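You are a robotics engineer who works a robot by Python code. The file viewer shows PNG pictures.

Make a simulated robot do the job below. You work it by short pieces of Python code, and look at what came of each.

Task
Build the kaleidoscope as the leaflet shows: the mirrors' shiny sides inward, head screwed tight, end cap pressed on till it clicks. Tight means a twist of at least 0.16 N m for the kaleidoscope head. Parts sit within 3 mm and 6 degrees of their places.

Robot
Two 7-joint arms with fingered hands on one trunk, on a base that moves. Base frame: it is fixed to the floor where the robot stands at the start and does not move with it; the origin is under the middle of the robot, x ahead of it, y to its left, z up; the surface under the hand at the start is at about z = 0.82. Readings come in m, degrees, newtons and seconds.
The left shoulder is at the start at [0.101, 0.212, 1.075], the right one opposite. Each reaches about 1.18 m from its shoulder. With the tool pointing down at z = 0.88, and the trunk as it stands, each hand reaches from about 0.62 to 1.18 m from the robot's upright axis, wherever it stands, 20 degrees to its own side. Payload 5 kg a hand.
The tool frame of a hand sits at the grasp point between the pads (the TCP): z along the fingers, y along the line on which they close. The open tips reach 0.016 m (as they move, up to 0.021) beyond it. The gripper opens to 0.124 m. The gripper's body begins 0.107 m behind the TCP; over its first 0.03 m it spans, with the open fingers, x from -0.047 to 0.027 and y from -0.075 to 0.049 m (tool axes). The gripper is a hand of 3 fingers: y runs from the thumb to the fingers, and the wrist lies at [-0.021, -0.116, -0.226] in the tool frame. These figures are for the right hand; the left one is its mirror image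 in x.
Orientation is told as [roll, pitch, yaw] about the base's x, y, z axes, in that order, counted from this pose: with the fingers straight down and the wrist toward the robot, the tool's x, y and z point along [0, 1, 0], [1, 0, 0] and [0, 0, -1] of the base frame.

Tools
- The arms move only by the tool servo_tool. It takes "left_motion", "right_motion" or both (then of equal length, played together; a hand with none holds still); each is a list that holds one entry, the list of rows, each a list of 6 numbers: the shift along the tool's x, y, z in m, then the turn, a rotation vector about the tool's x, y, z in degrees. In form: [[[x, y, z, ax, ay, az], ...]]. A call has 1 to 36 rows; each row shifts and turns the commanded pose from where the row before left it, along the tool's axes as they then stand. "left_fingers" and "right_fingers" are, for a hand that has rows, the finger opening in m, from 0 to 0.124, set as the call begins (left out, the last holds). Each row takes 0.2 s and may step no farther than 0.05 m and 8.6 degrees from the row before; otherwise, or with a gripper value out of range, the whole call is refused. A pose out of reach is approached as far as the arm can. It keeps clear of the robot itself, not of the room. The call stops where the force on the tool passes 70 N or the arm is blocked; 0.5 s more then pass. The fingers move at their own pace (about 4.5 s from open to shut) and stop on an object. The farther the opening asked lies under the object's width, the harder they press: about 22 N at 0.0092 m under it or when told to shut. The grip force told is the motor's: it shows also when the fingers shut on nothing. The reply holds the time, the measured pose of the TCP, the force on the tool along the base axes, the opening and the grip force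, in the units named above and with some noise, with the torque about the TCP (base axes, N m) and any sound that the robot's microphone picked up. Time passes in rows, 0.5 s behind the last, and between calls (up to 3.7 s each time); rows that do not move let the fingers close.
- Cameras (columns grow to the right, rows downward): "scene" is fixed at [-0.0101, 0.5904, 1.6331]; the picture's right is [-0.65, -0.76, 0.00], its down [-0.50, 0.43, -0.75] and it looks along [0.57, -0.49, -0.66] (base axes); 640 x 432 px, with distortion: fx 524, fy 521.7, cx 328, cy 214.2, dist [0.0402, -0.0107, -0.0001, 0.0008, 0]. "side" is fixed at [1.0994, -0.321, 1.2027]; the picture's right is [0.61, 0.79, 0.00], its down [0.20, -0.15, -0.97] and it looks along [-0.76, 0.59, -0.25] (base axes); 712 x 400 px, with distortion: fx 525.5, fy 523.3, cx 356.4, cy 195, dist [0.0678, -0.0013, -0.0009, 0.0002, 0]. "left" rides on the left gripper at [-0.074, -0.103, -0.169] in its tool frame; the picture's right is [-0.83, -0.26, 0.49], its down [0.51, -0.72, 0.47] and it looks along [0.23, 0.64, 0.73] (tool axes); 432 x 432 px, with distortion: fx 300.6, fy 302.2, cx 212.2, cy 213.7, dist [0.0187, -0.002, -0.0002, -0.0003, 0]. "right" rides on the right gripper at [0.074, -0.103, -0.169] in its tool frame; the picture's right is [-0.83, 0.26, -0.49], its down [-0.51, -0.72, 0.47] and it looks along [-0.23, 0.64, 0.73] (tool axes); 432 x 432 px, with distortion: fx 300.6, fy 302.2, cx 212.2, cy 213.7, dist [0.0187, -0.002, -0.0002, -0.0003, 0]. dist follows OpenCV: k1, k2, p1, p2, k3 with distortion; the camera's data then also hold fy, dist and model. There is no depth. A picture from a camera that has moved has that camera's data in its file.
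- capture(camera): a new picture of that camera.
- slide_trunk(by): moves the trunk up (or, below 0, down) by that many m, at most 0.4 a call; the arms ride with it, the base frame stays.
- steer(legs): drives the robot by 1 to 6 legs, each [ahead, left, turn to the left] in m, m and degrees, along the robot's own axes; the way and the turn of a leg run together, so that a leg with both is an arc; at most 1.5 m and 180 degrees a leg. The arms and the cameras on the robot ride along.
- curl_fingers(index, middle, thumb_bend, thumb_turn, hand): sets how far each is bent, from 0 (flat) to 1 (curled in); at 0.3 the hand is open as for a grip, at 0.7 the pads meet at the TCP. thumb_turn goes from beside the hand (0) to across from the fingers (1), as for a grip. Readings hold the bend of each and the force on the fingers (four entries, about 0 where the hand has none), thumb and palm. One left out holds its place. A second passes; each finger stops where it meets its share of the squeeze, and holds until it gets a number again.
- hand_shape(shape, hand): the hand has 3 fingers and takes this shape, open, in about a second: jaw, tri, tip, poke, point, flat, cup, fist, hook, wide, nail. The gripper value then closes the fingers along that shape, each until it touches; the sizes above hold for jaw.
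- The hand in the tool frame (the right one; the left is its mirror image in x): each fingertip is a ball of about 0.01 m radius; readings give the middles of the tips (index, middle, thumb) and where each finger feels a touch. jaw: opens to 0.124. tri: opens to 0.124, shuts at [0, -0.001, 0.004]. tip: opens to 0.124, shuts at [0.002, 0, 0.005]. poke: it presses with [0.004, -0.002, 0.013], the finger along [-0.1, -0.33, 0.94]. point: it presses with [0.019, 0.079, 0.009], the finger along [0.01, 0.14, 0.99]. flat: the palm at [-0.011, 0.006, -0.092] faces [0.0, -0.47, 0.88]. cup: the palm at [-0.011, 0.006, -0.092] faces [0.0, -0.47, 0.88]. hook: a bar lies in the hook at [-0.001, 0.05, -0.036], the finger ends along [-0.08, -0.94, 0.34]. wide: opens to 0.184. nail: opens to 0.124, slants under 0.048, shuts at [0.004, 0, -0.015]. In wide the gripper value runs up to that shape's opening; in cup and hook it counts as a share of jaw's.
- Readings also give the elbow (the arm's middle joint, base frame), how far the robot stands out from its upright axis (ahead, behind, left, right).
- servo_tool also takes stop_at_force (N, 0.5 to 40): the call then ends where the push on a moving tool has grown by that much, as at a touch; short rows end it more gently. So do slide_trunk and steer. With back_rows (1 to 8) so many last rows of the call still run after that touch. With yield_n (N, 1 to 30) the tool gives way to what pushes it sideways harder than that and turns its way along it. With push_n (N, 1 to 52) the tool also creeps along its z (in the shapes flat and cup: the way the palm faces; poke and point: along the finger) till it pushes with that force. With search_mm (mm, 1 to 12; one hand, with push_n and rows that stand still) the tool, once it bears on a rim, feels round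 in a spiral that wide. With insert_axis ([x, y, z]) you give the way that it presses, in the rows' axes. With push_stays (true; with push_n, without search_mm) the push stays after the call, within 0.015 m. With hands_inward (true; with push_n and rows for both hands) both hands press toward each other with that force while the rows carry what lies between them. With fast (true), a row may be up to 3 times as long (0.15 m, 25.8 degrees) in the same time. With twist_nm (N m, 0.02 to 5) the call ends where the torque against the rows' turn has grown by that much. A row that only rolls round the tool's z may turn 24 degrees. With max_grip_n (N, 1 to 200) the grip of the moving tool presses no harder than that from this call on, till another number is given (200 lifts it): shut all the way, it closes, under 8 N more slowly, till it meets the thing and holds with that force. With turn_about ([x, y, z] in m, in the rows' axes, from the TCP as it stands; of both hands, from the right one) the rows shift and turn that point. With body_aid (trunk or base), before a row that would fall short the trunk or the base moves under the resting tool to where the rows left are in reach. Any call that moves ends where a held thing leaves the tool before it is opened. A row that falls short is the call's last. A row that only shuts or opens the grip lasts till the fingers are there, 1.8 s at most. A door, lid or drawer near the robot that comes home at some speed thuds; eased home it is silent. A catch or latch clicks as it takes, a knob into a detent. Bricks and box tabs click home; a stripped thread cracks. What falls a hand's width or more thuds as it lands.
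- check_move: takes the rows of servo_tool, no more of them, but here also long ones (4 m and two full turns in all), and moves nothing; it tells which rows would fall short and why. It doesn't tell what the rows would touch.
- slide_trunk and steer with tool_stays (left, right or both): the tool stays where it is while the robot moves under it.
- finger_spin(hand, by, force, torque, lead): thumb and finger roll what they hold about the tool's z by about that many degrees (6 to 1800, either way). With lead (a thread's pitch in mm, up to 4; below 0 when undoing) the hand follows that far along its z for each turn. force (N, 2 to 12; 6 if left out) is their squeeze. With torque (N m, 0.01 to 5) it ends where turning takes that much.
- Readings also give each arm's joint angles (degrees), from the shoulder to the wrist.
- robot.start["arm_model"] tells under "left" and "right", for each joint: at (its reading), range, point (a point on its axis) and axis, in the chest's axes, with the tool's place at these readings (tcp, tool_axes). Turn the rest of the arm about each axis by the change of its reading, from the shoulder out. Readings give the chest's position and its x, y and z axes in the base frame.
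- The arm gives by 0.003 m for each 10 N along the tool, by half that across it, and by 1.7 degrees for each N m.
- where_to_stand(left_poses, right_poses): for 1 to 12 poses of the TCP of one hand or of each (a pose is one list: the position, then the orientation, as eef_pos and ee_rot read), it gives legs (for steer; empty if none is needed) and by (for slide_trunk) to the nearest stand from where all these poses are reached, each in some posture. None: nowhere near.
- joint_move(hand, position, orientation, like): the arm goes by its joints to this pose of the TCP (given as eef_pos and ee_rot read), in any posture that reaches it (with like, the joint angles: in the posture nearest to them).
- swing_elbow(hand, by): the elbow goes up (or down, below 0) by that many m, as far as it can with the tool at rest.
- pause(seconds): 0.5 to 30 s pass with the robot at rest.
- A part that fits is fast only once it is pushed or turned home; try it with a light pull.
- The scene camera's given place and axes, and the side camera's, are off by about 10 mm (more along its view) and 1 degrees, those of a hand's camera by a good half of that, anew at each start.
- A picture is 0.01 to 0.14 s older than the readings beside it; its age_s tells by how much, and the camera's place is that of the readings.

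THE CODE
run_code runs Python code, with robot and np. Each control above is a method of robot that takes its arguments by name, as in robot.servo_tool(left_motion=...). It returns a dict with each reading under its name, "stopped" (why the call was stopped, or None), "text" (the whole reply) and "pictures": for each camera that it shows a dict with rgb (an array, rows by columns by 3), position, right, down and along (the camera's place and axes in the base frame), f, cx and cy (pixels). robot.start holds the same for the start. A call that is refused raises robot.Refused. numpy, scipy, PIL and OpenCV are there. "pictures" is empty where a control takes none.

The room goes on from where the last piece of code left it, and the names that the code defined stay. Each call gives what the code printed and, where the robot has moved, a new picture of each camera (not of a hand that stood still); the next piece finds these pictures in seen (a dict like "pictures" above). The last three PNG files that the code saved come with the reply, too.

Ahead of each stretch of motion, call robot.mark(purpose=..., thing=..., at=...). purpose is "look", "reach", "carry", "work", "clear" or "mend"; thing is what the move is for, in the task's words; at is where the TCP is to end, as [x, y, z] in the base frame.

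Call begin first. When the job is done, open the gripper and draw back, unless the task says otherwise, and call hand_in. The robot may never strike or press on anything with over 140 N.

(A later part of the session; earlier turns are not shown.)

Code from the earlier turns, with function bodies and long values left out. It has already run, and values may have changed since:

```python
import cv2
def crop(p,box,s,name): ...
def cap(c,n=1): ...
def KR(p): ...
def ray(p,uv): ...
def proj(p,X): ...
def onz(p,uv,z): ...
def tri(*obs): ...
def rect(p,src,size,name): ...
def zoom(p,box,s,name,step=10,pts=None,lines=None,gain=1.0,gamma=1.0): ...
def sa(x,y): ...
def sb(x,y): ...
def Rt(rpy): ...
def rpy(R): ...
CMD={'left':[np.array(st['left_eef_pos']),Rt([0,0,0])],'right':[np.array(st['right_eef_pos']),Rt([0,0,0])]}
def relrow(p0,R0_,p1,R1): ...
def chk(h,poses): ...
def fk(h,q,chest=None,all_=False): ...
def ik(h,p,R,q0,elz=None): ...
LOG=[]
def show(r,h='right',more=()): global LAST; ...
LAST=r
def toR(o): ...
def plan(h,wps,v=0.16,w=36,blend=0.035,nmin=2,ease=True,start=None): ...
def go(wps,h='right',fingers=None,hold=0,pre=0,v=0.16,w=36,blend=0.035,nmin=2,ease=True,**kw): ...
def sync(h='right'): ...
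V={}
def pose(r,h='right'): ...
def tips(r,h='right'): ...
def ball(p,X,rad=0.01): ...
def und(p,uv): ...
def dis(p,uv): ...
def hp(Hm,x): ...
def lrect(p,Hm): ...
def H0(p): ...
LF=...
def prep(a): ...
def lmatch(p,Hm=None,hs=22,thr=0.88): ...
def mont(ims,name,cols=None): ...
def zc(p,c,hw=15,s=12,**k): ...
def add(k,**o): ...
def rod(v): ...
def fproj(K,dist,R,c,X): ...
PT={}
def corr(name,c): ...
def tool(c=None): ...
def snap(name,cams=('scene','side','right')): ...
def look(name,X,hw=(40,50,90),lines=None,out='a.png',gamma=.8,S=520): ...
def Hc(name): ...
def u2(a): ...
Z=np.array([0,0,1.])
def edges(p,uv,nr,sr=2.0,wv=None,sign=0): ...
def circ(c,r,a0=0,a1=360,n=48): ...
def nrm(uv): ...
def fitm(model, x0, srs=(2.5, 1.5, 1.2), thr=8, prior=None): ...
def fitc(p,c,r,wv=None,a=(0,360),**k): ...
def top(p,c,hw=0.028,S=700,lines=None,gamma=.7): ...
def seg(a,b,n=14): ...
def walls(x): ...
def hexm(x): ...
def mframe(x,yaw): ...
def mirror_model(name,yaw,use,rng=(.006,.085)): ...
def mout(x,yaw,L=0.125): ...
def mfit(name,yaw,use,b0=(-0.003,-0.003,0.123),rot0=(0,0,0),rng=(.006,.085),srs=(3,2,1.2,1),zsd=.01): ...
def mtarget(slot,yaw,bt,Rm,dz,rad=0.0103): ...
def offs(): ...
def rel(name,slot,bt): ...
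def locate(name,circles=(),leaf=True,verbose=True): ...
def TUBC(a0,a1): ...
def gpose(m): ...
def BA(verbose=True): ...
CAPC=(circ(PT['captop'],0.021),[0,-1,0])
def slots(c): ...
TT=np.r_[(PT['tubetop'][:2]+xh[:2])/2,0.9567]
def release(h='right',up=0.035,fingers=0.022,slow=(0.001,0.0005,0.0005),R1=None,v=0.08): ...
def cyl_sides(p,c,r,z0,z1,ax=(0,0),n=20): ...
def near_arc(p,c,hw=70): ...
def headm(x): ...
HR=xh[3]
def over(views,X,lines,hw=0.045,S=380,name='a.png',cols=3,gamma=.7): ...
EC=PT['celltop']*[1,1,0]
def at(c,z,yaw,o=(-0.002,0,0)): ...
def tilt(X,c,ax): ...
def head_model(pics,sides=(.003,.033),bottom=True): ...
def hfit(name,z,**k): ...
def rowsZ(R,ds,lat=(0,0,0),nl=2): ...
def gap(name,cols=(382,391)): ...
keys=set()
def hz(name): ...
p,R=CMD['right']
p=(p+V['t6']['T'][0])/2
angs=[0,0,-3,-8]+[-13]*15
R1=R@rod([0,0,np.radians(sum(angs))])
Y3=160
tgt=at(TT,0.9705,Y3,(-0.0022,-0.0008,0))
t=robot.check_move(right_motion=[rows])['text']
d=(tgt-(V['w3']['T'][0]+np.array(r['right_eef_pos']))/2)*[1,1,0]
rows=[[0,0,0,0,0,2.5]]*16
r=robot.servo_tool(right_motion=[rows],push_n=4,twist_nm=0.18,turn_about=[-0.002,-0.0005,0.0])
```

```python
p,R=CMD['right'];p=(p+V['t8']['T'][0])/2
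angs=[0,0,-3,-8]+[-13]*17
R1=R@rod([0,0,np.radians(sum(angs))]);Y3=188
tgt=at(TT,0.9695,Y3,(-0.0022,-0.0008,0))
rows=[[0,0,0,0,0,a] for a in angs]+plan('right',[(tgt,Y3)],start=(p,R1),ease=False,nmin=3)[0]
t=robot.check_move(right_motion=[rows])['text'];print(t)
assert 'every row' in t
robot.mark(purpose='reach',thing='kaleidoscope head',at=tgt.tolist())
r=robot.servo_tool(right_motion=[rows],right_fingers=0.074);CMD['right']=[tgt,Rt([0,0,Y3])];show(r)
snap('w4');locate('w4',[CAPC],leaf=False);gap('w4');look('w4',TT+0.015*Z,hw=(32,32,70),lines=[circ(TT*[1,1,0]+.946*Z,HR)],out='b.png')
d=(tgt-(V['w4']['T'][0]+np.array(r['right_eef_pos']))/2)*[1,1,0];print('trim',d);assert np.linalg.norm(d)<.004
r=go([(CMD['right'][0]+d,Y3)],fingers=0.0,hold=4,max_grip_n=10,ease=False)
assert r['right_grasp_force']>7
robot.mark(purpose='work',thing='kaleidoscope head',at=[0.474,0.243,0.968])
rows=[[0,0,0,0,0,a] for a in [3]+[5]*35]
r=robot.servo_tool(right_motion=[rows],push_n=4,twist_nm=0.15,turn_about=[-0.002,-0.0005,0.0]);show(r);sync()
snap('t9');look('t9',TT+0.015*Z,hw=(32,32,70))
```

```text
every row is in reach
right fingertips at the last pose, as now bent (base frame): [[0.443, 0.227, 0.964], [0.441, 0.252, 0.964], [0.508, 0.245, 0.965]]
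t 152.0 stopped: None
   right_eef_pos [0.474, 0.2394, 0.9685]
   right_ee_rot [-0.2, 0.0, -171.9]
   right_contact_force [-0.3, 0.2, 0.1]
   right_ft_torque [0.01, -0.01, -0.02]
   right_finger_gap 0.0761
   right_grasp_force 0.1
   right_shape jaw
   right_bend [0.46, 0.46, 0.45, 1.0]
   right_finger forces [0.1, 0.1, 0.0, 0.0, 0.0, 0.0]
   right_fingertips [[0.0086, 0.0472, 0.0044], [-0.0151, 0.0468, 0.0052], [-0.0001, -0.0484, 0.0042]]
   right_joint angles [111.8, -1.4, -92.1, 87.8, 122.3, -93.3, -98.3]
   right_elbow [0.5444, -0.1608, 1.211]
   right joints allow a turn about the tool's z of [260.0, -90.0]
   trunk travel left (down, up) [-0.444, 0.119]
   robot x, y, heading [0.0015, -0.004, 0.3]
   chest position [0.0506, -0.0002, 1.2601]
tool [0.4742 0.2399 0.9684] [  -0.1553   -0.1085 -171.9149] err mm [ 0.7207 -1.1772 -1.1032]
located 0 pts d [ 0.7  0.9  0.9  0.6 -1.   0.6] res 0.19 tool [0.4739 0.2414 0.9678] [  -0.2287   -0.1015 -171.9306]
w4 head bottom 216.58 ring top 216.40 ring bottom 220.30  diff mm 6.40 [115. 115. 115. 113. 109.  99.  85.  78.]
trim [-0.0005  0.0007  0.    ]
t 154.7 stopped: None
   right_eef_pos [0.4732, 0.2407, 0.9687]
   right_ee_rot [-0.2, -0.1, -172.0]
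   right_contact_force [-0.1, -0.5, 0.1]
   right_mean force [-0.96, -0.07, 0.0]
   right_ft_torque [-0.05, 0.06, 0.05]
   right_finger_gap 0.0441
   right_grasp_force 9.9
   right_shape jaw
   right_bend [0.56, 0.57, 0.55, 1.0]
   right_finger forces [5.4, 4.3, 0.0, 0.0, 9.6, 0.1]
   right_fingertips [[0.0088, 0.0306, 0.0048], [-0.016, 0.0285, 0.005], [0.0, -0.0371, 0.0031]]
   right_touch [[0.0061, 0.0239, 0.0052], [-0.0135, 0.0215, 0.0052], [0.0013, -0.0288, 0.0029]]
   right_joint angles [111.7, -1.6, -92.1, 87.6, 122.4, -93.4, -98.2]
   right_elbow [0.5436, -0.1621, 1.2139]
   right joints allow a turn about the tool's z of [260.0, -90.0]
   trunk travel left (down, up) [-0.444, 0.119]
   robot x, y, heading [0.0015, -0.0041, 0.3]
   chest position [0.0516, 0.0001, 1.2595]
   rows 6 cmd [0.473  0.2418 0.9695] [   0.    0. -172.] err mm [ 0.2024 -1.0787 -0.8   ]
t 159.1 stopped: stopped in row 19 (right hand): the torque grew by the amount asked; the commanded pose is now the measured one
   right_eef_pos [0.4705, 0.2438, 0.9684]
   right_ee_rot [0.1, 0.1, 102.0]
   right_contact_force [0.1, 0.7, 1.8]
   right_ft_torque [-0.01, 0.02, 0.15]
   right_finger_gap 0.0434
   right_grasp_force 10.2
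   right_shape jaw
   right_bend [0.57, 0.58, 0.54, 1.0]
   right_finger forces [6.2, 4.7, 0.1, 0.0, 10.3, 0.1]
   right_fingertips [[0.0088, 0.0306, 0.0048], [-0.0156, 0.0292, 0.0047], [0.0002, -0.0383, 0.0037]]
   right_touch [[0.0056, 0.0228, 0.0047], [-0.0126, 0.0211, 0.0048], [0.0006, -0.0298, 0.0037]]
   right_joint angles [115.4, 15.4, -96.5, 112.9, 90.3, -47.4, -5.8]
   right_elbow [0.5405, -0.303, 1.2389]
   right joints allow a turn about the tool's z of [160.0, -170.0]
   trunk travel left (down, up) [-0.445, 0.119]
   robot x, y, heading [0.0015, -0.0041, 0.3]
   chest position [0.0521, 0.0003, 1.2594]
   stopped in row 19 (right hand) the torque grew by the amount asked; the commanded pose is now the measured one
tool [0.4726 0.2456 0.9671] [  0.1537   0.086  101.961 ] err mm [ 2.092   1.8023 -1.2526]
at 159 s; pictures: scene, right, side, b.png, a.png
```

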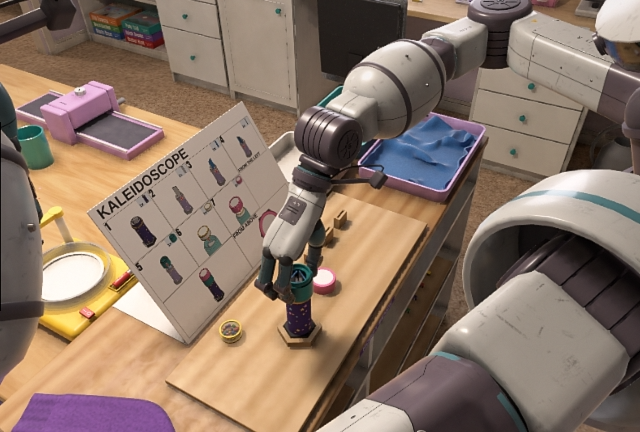

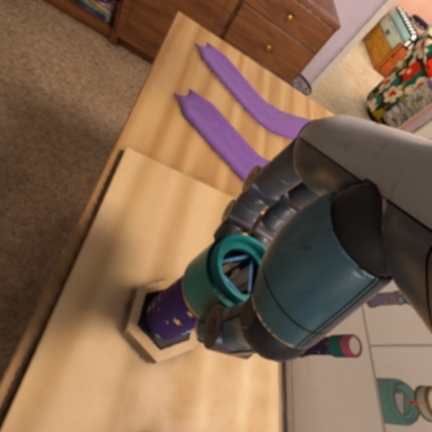

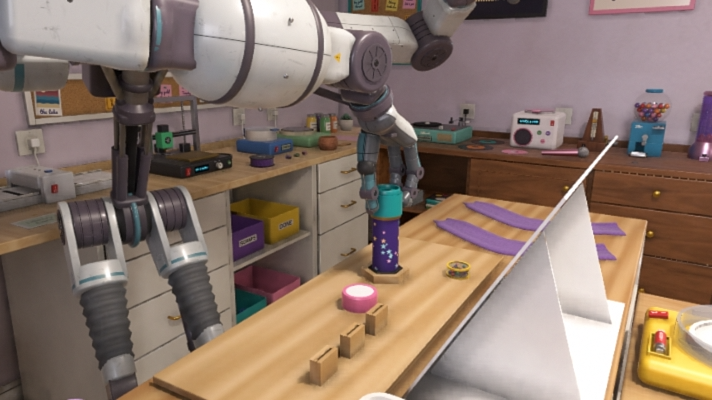

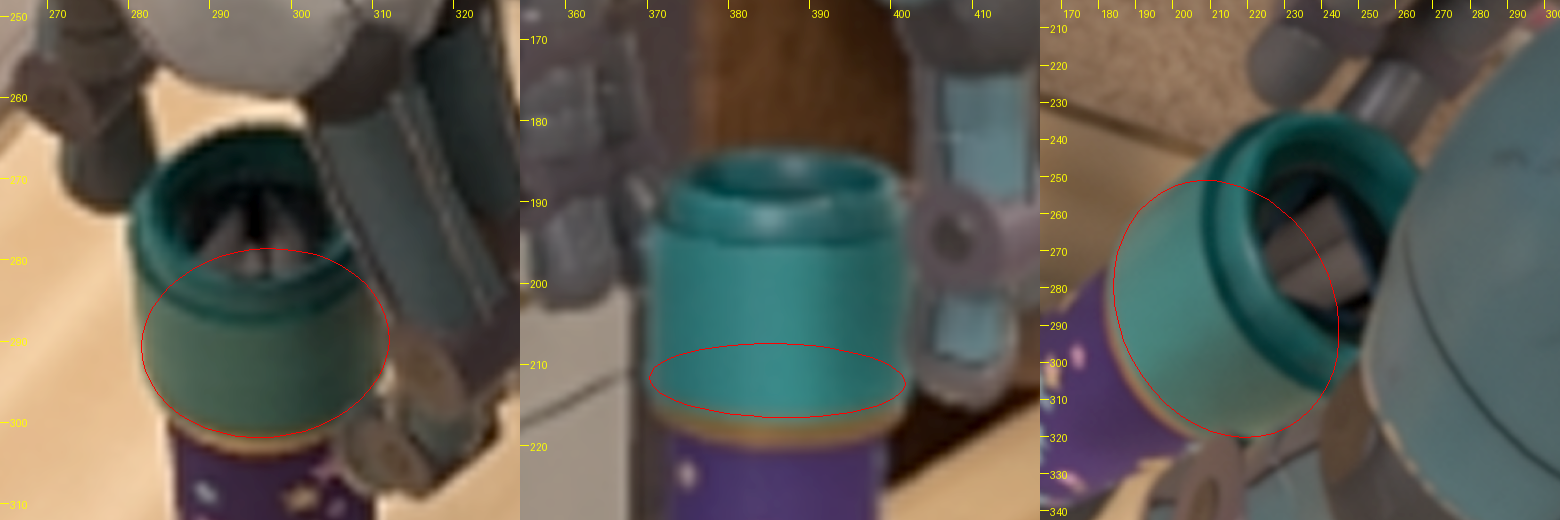

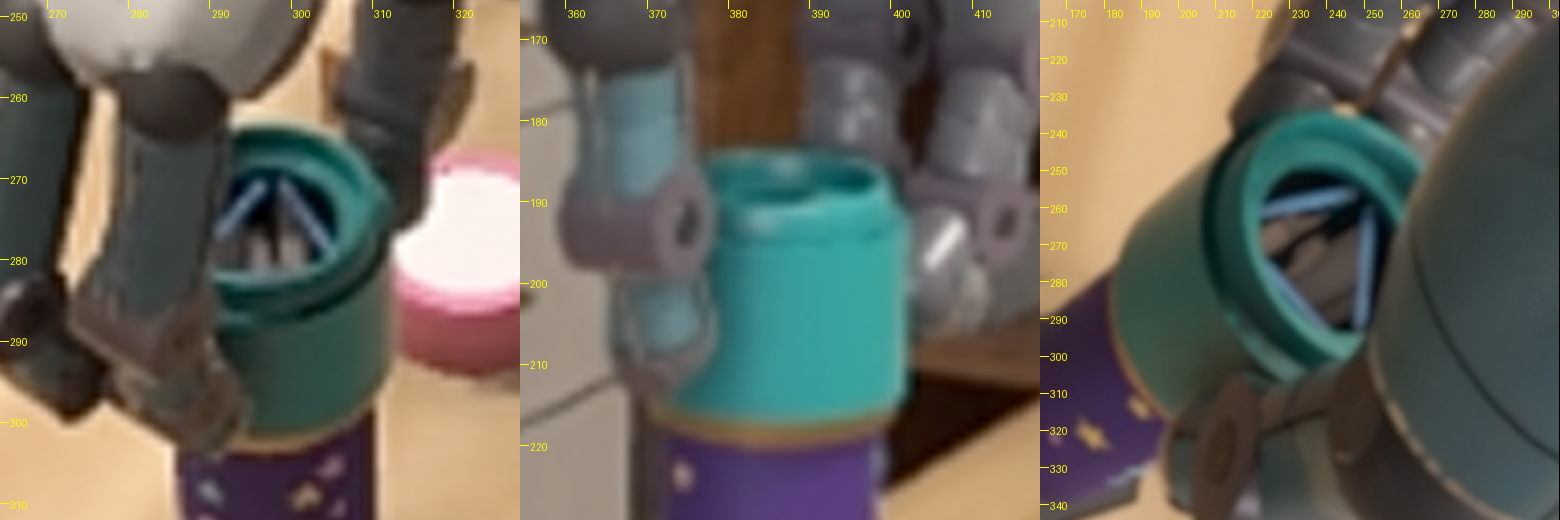

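```python
rows=[[0,0,0,0,0,1.0]]*20
r=robot.servo_tool(right_motion=[rows],twist_nm=0.12,max_grip_n=14,turn_about=[-0.002,-0.002,0.0]);show(r);sync()
snap('t10');look('t10',TT+0.015*Z,hw=(32,32,70))
```

```text
t 160.3 stopped: stopped in row 3 (right hand): the torque grew by the amount asked; the commanded pose is now the measured one
   right_eef_pos [0.4701, 0.2439, 0.9683]
   right_ee_rot [0.3, 0.4, 100.5]
   right_contact_force [0.4, -0.1, -0.1]
   right_ft_torque [-0.01, 0.02, 0.23]
   right_finger_gap 0.0433
   right_grasp_force 14.3
   right_shape jaw
   right_bend [0.57, 0.58, 0.55, 1.0]
   right_finger forces [8.1, 6.3, 0.0, 0.0, 14.1, 0.1]
   right_fingertips [[0.0088, 0.0306, 0.0048], [-0.0161, 0.0283, 0.0044], [0.0002, -0.0383, 0.0037]]
   right_touch [[0.0058, 0.023, 0.0048], [-0.0135, 0.0206, 0.0041], [0.0002, -0.0304, 0.0039]]
   right_joint angles [115.6, 15.4, -96.7, 113.2, 89.0, -47.3, -3.2]
   right_elbow [0.5406, -0.303, 1.2401]
   right joints allow a turn about the tool's z of [160.0, -180.0]
   trunk travel left (down, up) [-0.445, 0.119]
   robot x, y, heading [0.0015, -0.0041, 0.3]
   chest position [0.0516, 0.0001, 1.2595]
   stopped in row 3 (right hand) the torque grew by the amount asked; the commanded pose is now the measured one
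tool [0.4718 0.2452 0.9665] [  0.2433   0.3026 100.2992] err mm [ 1.677   1.2977 -1.7541]
at 160 s; pictures: scene, side, a.png
```

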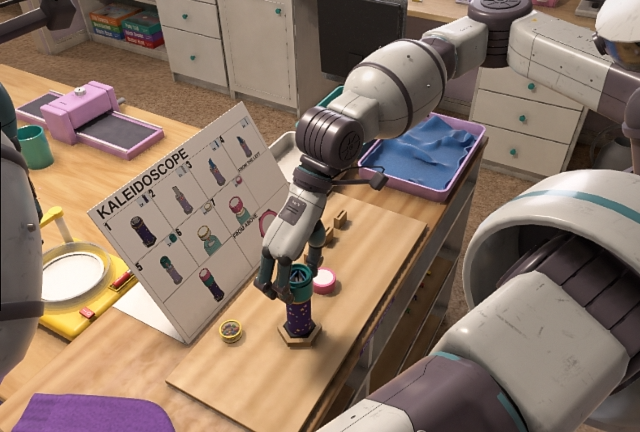

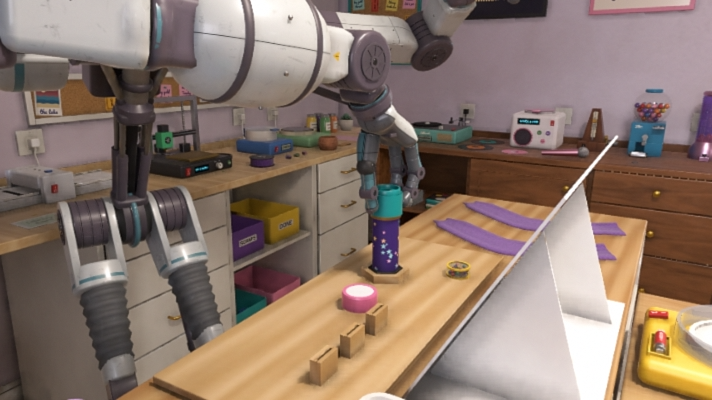

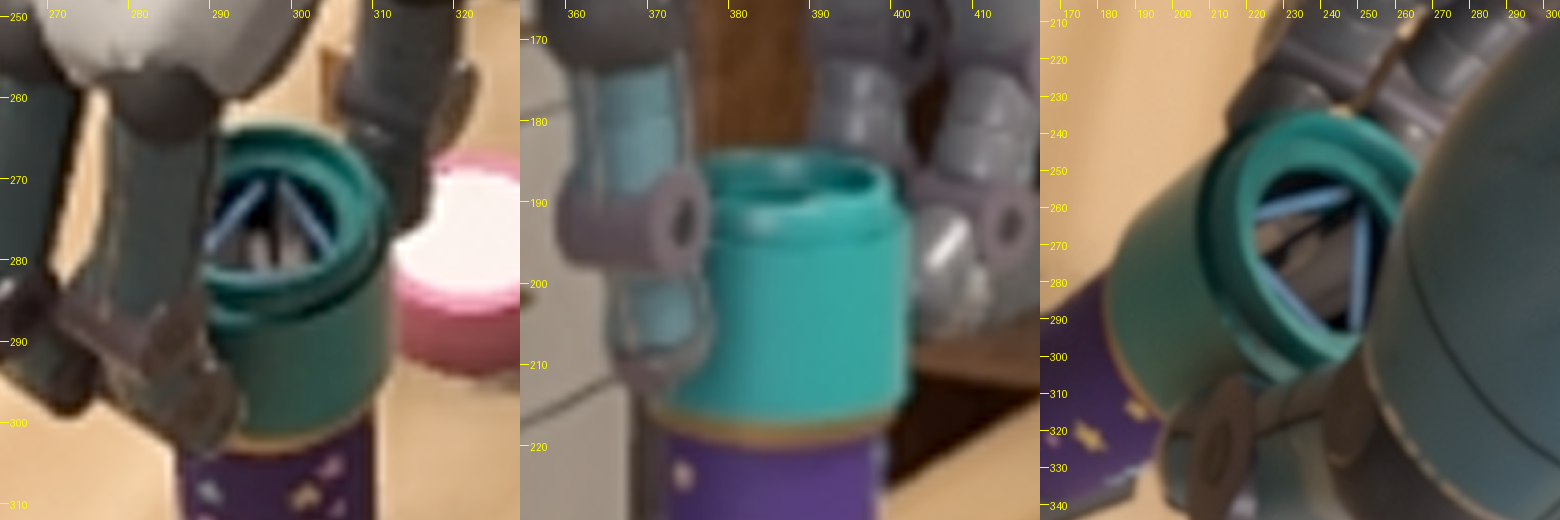

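```python
YE=140;eo=(-0.0025,-0.001,0)
views=[corr(*k) for k in [('s1','scene'),('s1','side'),('oA','right'),('iA','right'),('oC','right'),('oC2','right')]]
def cellm(x):
    o=[]
    for p in views:
        a0,a1=near_arc(p,x[:3],85);o.append((p,circ(x[:3],x[3],a0+180,a1+180,n=24),None))
    return o
xe,e,n=fitm(cellm,[*EC[:2],0.8485,.02],srs=(1.2,1));print('cell',xe,e,n)
g=at(EC,0.849,YE,eo)
q,e=ik('right',g,Rt([0,0,YE]),np.array(LAST['right_joint angles']));J=fk('right',q,all_=True)
Lp=np.array([PT['L%d'%i] for i in range(len(LF)) if 'L%d'%i in PT]);lc=Lp.mean(0);ln=np.linalg.svd(Lp-lc)[2][2];ln*=-np.sign(ln[0])
print(q.round(),[(j.round(3),round(float((j-lc)@ln),3)) for j in J[3:]],(g-lc)@ln)
assert min((j-lc)@ln for j in J[3:])>0.10
robot.mark(purpose='clear',thing='kaleidoscope head',at=[0.471,0.244,1.02])
p,R=CMD['right']
r=go([(np.r_[p[:2],1.02],106)],fingers=0.068,pre=3,v=0.08)
snap('rH')
robot.mark(purpose='reach',thing='bead cell',at=g.tolist())
r=go([(np.r_[g[:2],1.005],YE),(np.r_[g[:2],0.88],YE)],fingers=0.062,v=0.14,blend=.04)
snap('hE');look('hE',EC+0.85*Z,hw=(45,50,80),lines=[circ(EC+.8485*Z,.02)])
mont([zc(V['hE']['scene'],(296,282),26,14),zc(V['hE']['side'],(386,205),26,14)],'b.png')
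```

```text
cell [0.5501 0.3451 0.849  0.019 ] 0.3 106
[ 99.  -5. -90.  73. 108. -71. -69.] [(array([ 0.522, -0.136,  1.11 ]), 0.366), (array([ 0.586, -0.007,  1.092]), 0.265), (array([0.65 , 0.286, 1.075]), 0.113), (array([0.624, 0.308, 1.031]), 0.105)] 0.06487463837298243
t 163.4 stopped: None
   right_eef_pos [0.4714, 0.2442, 1.0207]
   right_ee_rot [-0.1, -0.1, 105.6]
   right_contact_force [0.0, 0.2, -0.6]
   right_ft_torque [-0.02, -0.02, 0.0]
   right_finger_gap 0.068
   right_grasp_force 0.1
   right_shape jaw
   right_bend [0.48, 0.48, 0.48, 1.0]
   right_finger forces [0.0, 0.1, 0.1, 0.0, 0.1, 0.0]
   right_fingertips [[0.0096, 0.0437, 0.005], [-0.016, 0.0438, 0.0047], [0.001, -0.045, 0.0035]]
   right_joint angles [117.6, 15.4, -92.2, 112.3, 97.2, -51.3, -11.1]
   right_elbow [0.5397, -0.3026, 1.2613]
   right joints allow a turn about the tool's z of [160.0, -170.0]
   trunk travel left (down, up) [-0.445, 0.119]
   robot x, y, heading [0.0015, -0.0041, 0.3]
   chest position [0.0512, 0.0007, 1.2615]
   rows 9 cmd [0.4701 0.2439 1.02  ] [  0.   0. 106.] err mm [1.3 0.3 0.7]
tool [0.4719 0.2449 1.02  ] [  0.0055  -0.0178 105.4542] err mm [1.7943 1.0016 0.0248]
t 166.2 stopped: None
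   right_eef_pos [0.5498, 0.3428, 0.8789]
   right_ee_rot [0.1, 0.0, 139.6]
   right_contact_force [0.6, 0.6, 0.6]
   right_ft_torque [-0.01, 0.02, -0.05]
   right_finger_gap 0.062
   right_grasp_force 0.0
   right_shape jaw
   right_bend [0.5, 0.5, 0.51, 1.0]
   right_finger forces [0.0, 0.1, 0.0, 0.0, 0.0, 0.0]
   right_fingertips [[0.0096, 0.0412, 0.0048], [-0.0159, 0.0408, 0.0056], [-0.0004, -0.042, 0.0042]]
   right_joint angles [103.2, -4.4, -91.4, 73.7, 111.7, -69.7, -68.3]
   right_elbow [0.5327, -0.1405, 1.1435]
   right joints allow a turn about the tool's z of [210.0, -70.0]
   trunk travel left (down, up) [-0.445, 0.119]
   robot x, y, heading [0.0015, -0.0041, 0.3]
   chest position [0.0522, -0.0004, 1.2587]
   rows 12 cmd [0.5473 0.3444 0.88  ] [  0.   0. 140.] err mm [ 2.5345 -1.5609 -1.1   ]
tool [0.5494 0.3445 0.8777] [  0.1256  -0.0579 139.5638] err mm [ 2.1454  0.1193 -2.2584]
at 166 s; pictures: scene, right, side, a.png, b.png
```

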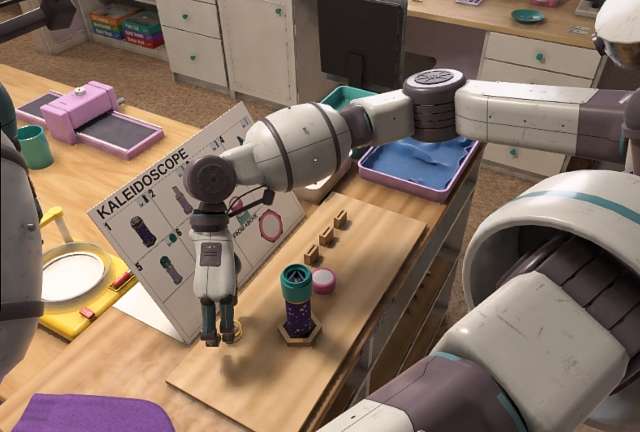

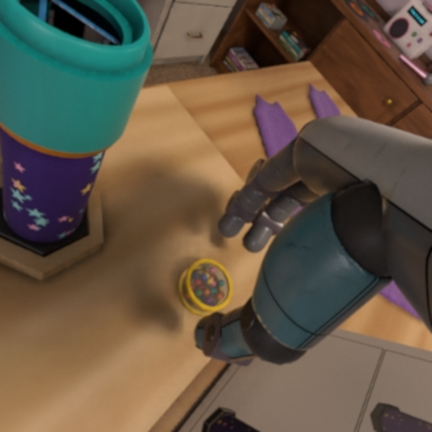

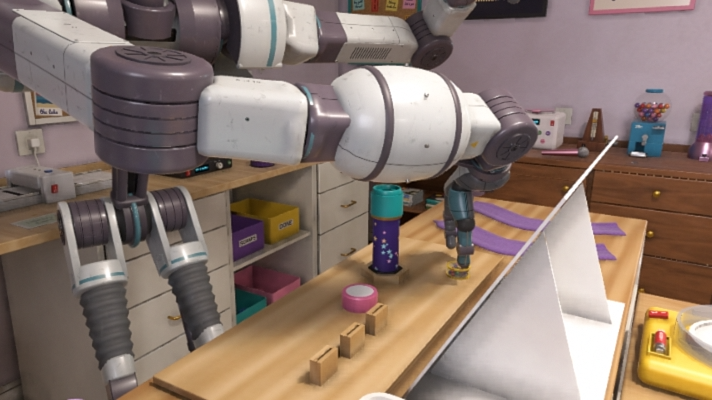

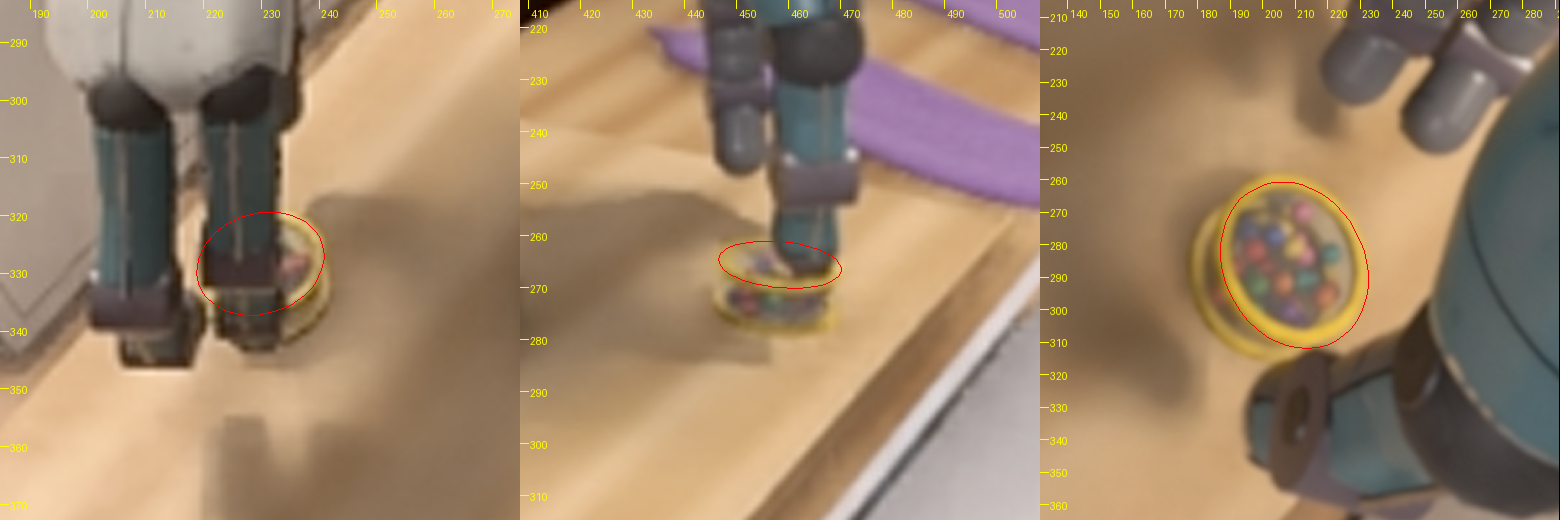

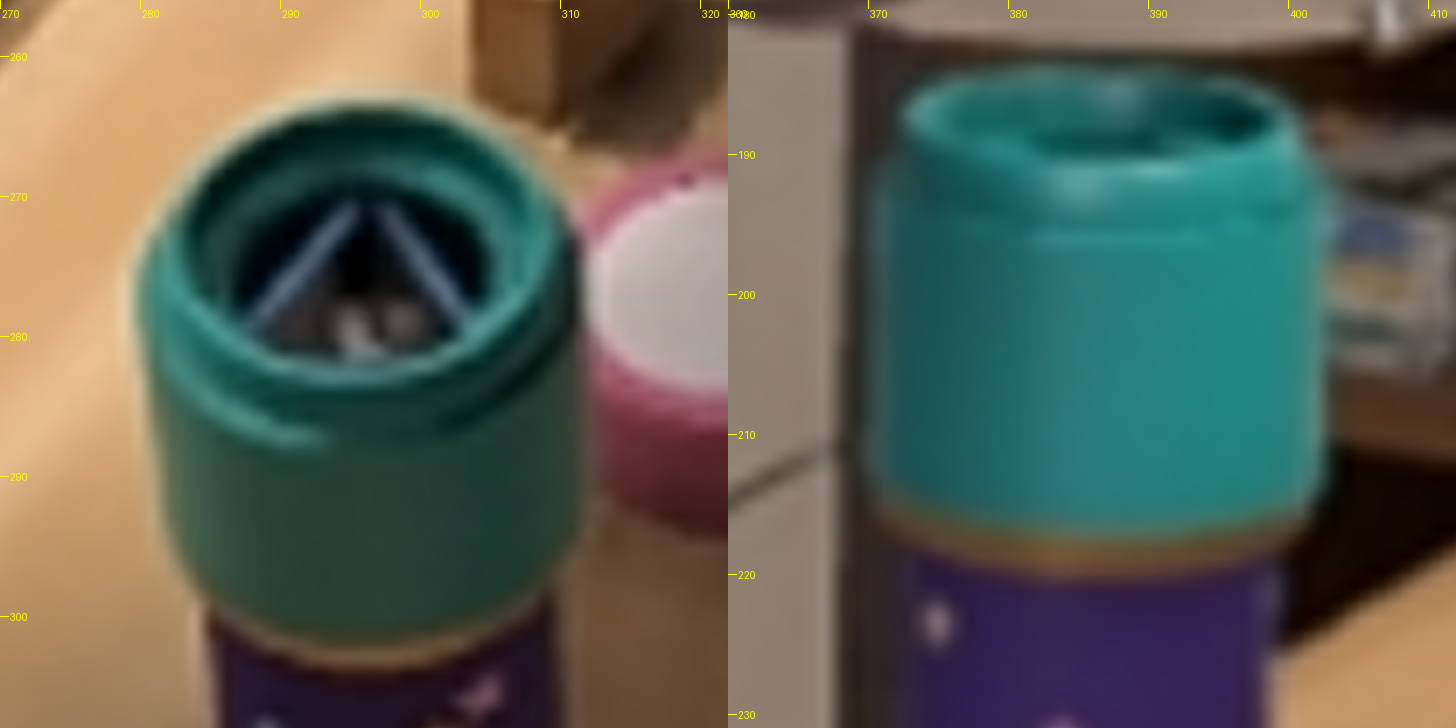

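```python
xh=hfit('hE',0.9445)
g2=g+[-0.0015,0.0003,0.0008]
r=go([(g2,YE)],fingers=0.05,v=0.024,stop_at_force=3.0)
assert r['stopped'] is None
r=go([],fingers=0.0,hold=6,max_grip_n=8)
snap('cE');look('cE',EC+0.845*Z,hw=(30,30,65),lines=[circ(EC+.8485*Z,.02)])
```

```text
head rel tube mm [  1.1315  -0.9865 -13.9456] tilt [-4.0714 -4.888 ] [0.0269 0.0219 0.0483] 0.12 145
t 168.5 stopped: None
   right_eef_pos [0.5478, 0.3441, 0.8491]
   right_ee_rot [0.1, 0.0, 139.5]
   right_contact_force [0.5, 1.1, -0.2]
   right_ft_torque [-0.02, -0.03, 0.01]
   right_finger_gap 0.0502
   right_grasp_force 0.0
   right_shape jaw
   right_bend [0.54, 0.54, 0.54, 1.0]
   right_finger forces [0.0, 0.0, 0.0, 0.0, 0.0, 0.0]
   right_fingertips [[0.009, 0.0338, 0.0053], [-0.0157, 0.035, 0.0042], [-0.0001, -0.0372, 0.0044]]
   right_joint angles [101.4, -4.6, -92.6, 72.8, 110.8, -68.4, -69.6]
   right_elbow [0.5277, -0.1382, 1.1276]
   right joints allow a turn about the tool's z of [210.0, -70.0]
   trunk travel left (down, up) [-0.445, 0.119]
   robot x, y, heading [0.0015, -0.0041, 0.3]
   chest position [0.0523, -0.0004, 1.2585]
   rows 9 cmd [0.5458 0.3447 0.8498] [  0.   0. 140.] err mm [ 2.0345 -0.5609 -0.7   ]
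t 170.8 stopped: None
   right_eef_pos [0.5479, 0.3442, 0.8492]
   right_ee_rot [0.1, 0.0, 139.5]
   right_contact_force [-0.1, -0.2, -0.4]
   right_mean force [-0.04, -0.13, 0.01]
   right_ft_torque [0.0, 0.0, -0.03]
   right_finger_gap 0.0319
   right_grasp_force 5.4
   right_shape jaw
   right_bend [0.59, 0.6, 0.59, 1.0]
   right_finger forces [3.0, 2.1, 0.1, 0.0, 5.2, 0.0]
   right_fingertips [[0.0095, 0.0256, 0.0043], [-0.0169, 0.0243, 0.0046], [-0.0001, -0.0278, 0.0037]]
   right_touch [[0.0058, 0.0176, 0.0056], [-0.0116, 0.0168, 0.0048], [-0.0015, -0.0198, 0.0049]]
   right_joint angles [101.4, -4.6, -92.7, 72.8, 110.8, -68.4, -69.6]
   right_elbow [0.5277, -0.1382, 1.1276]
   right joints allow a turn about the tool's z of [210.0, -70.0]
   trunk travel left (down, up) [-0.445, 0.119]
   robot x, y, heading [0.0015, -0.0041, 0.3]
   chest position [0.0523, -0.0004, 1.2585]
   rows 6 cmd [0.5458 0.3447 0.8498] [  0.   0. 140.] err mm [ 2.1345 -0.4609 -0.6   ]
tool [0.5481 0.3457 0.8497] [ -0.0049   0.0323 139.5931] err mm [ 2.3357  1.0246 -0.0516]
at 171 s; pictures: scene, right, side, a.png
```

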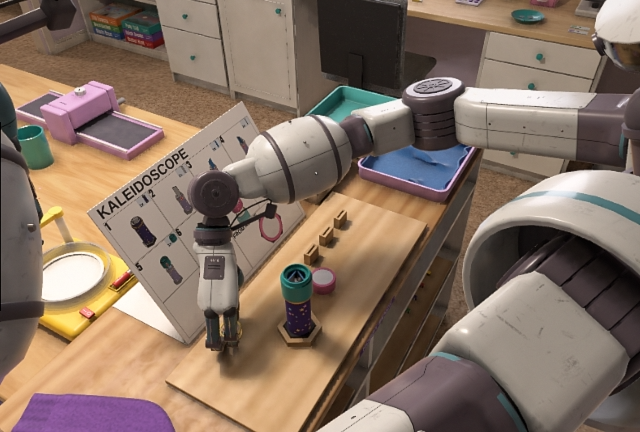

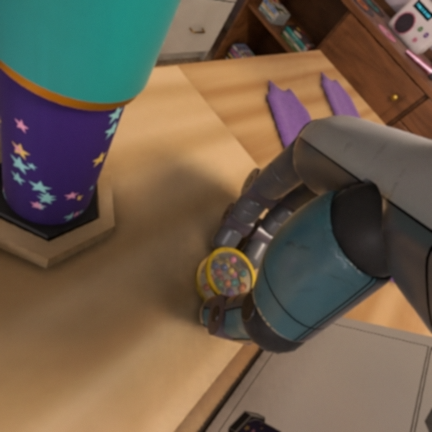

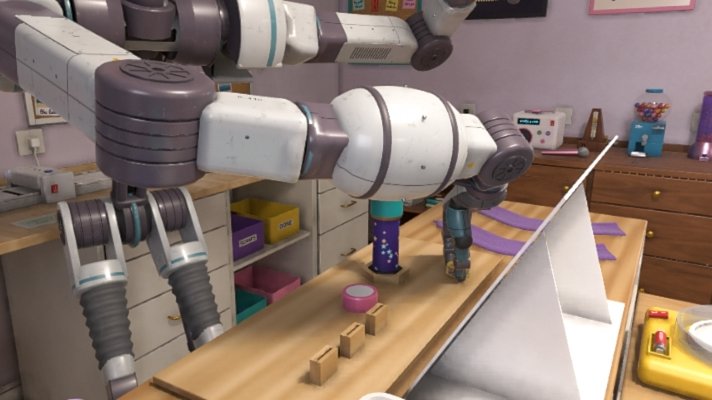

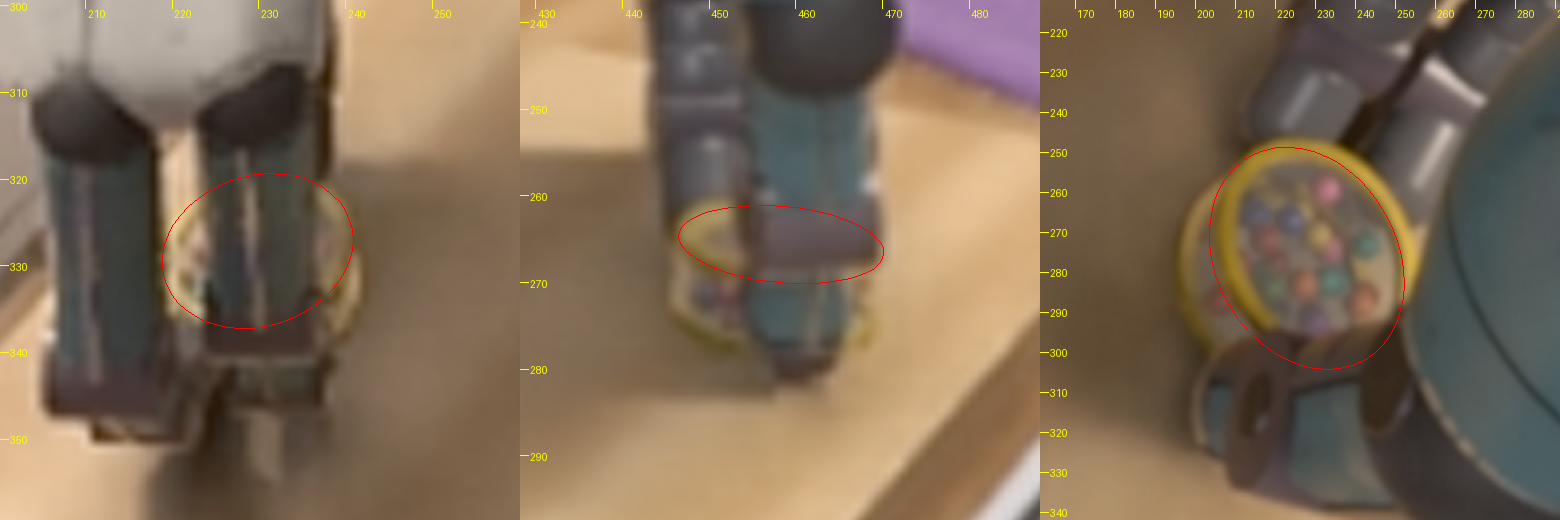

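```python
YP=51
tgt=at(TT,1.014,YP,eo)
robot.mark(purpose='carry',thing='bead cell',at=[float(tgt[0]),float(tgt[1]),1.0])
p0=CMD['right'][0].copy()
r=go([(np.r_[p0[:2],0.93],YE),(np.r_[p0[:2],1.04],YE-30),(tgt+0.02*Z,YP),(tgt,YP)],v=0.12,blend=0.05,hold=2)
snap('oE');locate('oE',[CAPC]);look('oE',TT+0.038*Z,hw=(25,25,55),lines=[circ(TT*[1,1,0]+.997*Z,.0195),circ(TT*[1,1,0]+1.013*Z,.0195),circ(TT*[1,1,0]+.9875*Z,.0228)])
look('oE',TT+0.038*Z,hw=(25,25,55),out='b.png')
```

```text
t 175.2 stopped: None
   right_eef_pos [0.4724, 0.2456, 1.0133]
   right_ee_rot [0.2, 0.0, 50.7]
   right_contact_force [-0.5, 0.0, 0.4]
   right_mean force [0.01, -0.12, -0.35]
   right_ft_torque [0.02, -0.02, 0.02]
   right_finger_gap 0.0315
   right_grasp_force 5.5
   right_shape jaw
   right_bend [0.6, 0.61, 0.59, 1.0]
   right_finger forces [3.6, 2.6, 0.1, 0.0, 5.7, 0.0]
   right_fingertips [[0.0098, 0.0254, 0.0047], [-0.0151, 0.0236, 0.0043], [0.0, -0.0289, 0.0039]]
   right_touch [[0.0061, 0.0182, 0.005], [-0.012, 0.0178, 0.0046], [0.0004, -0.0199, 0.0035]]
   right_joint angles [126.9, 11.6, -100.7, 124.0, 58.0, -61.9, 73.6]
   right_elbow [0.5368, -0.2727, 1.3362]
   right joints allow a turn about the tool's z of [110.0, -220.0]
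   trunk travel left (down, up) [-0.445, 0.119]
   robot x, y, heading [0.0015, -0.0041, 0.3]
   chest position [0.0518, -0.0004, 1.261]
   rows 21 cmd [0.4727 0.2457 1.014 ] [ 0.  0. 51.] err mm [-0.2562 -0.1312 -0.7   ]
tool [0.4739 0.2465 1.0143] [ 0.2106 -0.0055 50.6562] err mm [1.2274 0.7367 0.3382]
located 8 pts d [-0.5 -0.  -0.1 -0.6  0.1 -0.6] res 0.2 tool [0.4734 0.2468 1.0142] [ 0.2435 -0.0384 50.6507]
at 175 s; pictures: scene, right, side, a.png, b.png
```

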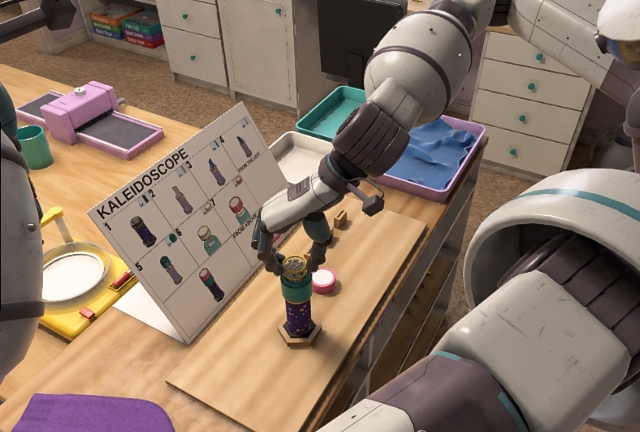

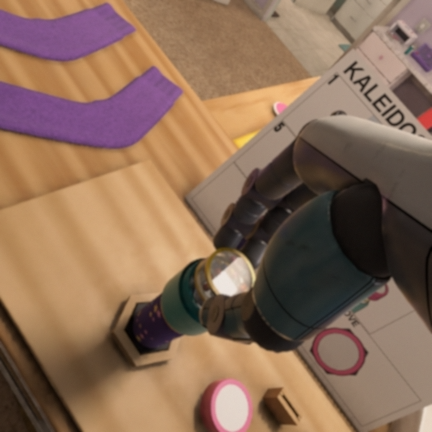

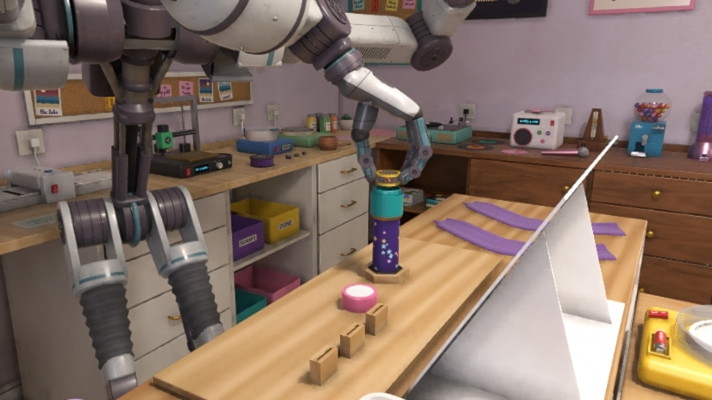

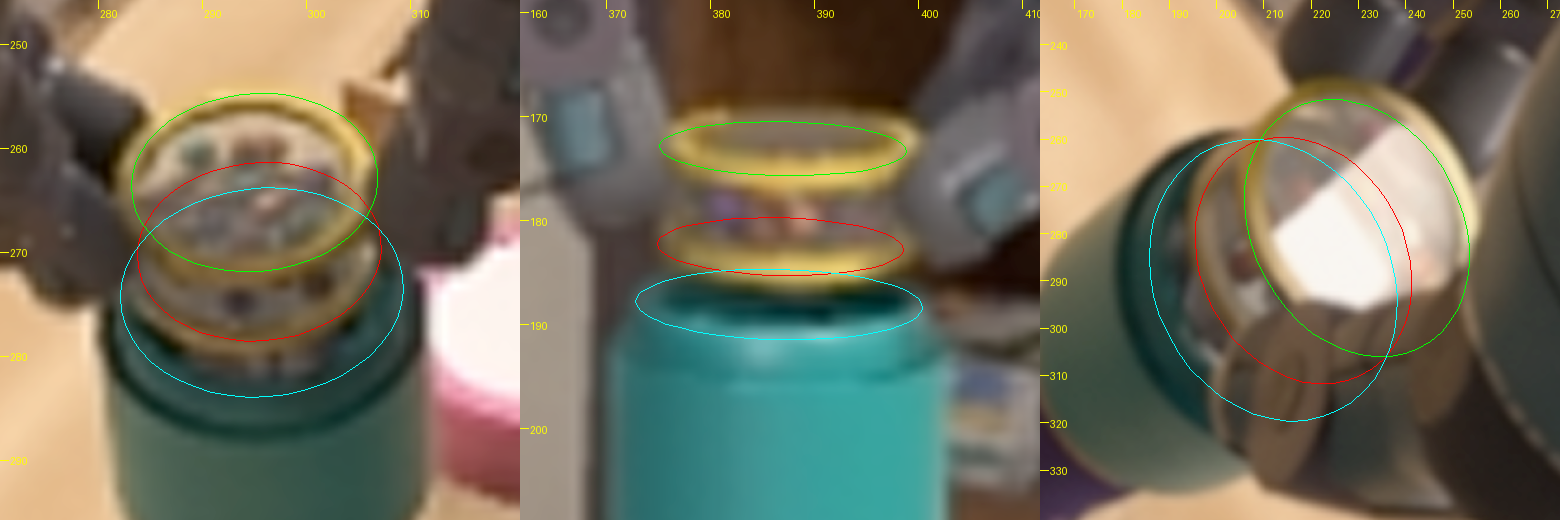

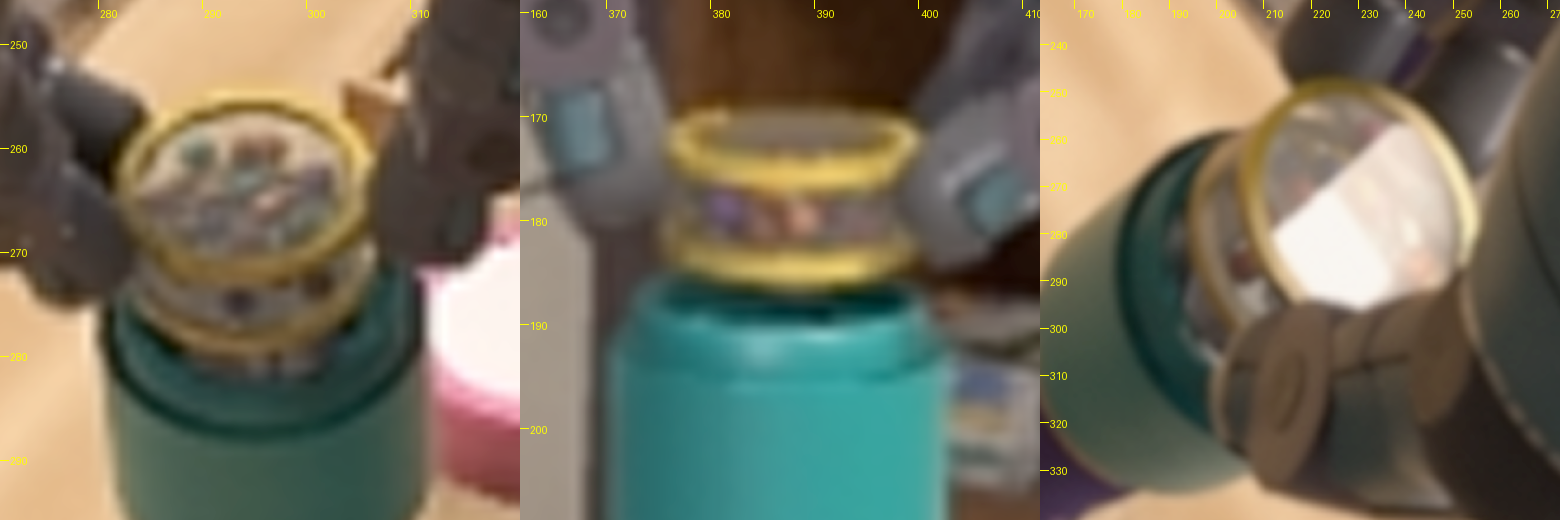

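```python
pics=[corr('oE',c) for c in ('scene','side','right')]
def cellm2(x):
    c=np.array(x[:3]);o=[]
    for i,p in enumerate(pics):
        a=near_arc(p,c,0)[0]
        o.append((p,tilt(circ(c+x[4]*Z,x[3],a+110,a+250,n=24),c,x[5:7]),None))
        o.append((p,tilt(circ(c,x[3],a-70,a+(70 if i<2 else 10),n=24),c,x[5:7]),None))
    return o
xe,e,n=fitm(cellm2,[0.4745,0.2447,0.9965,.020,.017,0,0],srs=(1.2,1,1),prior=[.01]*3+[.001,.001,.02,.02]);print('cell',(xe[:3]-TT)*1000,xe[3:5],np.degrees(xe[5:]),e,n)
def axis_fit(keys,z0=.950,z1=.976,r0=HR):
    pics=[corr(*k) for k in keys]
    def m(x):
        o=[]
        for p,k in zip(pics,keys):
            o+=[(p,s,None) for s in cyl_sides(p,[x[0],x[1],z0],x[2],z0,z1 if k[1]!='right' else z0+.018)]
        return o
    x,e,n=fitm(m,[*TT[:2],r0],srs=(1.5,1));print('axis',(x[:2]-TT[:2])*1000,x[2],e,n);return x
xa=axis_fit([('oE',c) for c in ('scene','side','right')])
def shift(a,b,box):
    x0,y0,x1,y1=box;A_=cv2.cvtColor(a['rgb'],cv2.COLOR_RGB2GRAY).astype(np.float32);B_=cv2.cvtColor(b['rgb'],cv2.COLOR_RGB2GRAY).astype(np.float32)
    W=np.float32([[1,0,x0],[0,1,y0]]);cc,W=cv2.findTransformECC(A_[y0:y1,x0:x1],B_,W,cv2.MOTION_TRANSLATION,(3,100,1e-6),None,1);return (W[:,2]-[x0,y0]).round(2),round(cc,2)
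print('ring scene',shift(V['s1']['scene'],V['oE']['scene'],(284,302,312,318)),'base scene',shift(V['s1']['scene'],V['oE']['scene'],(282,322,318,340)),'side stars',shift(V['gC']['side'],V['oE']['side'],(372,221,400,245)))
```

```text
cell [ 0.2817  2.9547 39.2454] [0.0196 0.0188] [1.6464 0.0499] 0.15 122
axis [0.1832 0.0508] 0.026648795474758565 0.21 107
ring scene (array([-0.01,  0.11]), 1.0) base scene (array([-0.  ,  0.01]), 1.0) side stars (array([-0.04,  0.03]), 0.95)
at 175 s; pictures: none, as the robot has not moved
```

```python
p,R=CMD['right']
ds=[.001,.002,.002,.002]+[.0012]*9
r=robot.servo_tool(right_motion=[rowsZ(R,ds,R@np.array([-0.001,-0.0019,0]))],stop_at_force=2.0);show(r);sync()
snap('sE');locate('sE',[CAPC]);look('sE',TT+0.035*Z,hw=(25,25,55))
```

```text
t 177.4 stopped: stopped in row 9 (right hand): the force on the tool changed by as much as was asked; the commanded pose now lies on the row's line, as far along as the tool got
   right_eef_pos [0.4728, 0.2442, 1.0058]
   right_ee_rot [0.2, 0.0, 50.7]
   right_contact_force [0.4, -0.8, -0.3]
   right_ft_torque [-0.01, -0.01, -0.01]
   right_finger_gap 0.0322
   right_grasp_force 6.3
   right_shape jaw
   right_bend [0.6, 0.61, 0.59, 1.0]
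   right_finger forces [3.5, 3.7, 0.1, 0.0, 6.3, 0.1]
   right_fingertips [[0.01, 0.0259, 0.0054], [-0.0158, 0.0241, 0.005], [-0.0006, -0.0281, 0.0037]]
   right_touch [[0.0061, 0.0179, 0.006], [-0.0122, 0.0183, 0.0067], [0.0003, -0.0202, 0.0034]]
   right_joint angles [126.0, 11.7, -101.2, 124.2, 56.7, -61.9, 73.8]
   right_elbow [0.5384, -0.2737, 1.3278]
   right joints allow a turn about the tool's z of [110.0, -230.0]
   trunk travel left (down, up) [-0.446, 0.117]
   robot x, y, heading [0.0015, -0.0041, 0.3]
   chest position [0.052, -0.0006, 1.261]
   stopped in row 9 (right hand) the force on the tool changed by as much as was asked; the commanded pose now lies on the row's line, as far along as the tool got
tool [0.4738 0.2453 1.0045] [ 0.1204 -0.1181 50.707 ] err mm [ 0.9721  1.0646 -1.3433]
located 8 pts d [-0.2  0.4 -0.1 -0.1 -0.  -0.9] res 0.2 tool [0.4734 0.245  1.0043] [ 0.1537 -0.1334 50.6691]
at 177 s; pictures: scene, right, side, a.png
```

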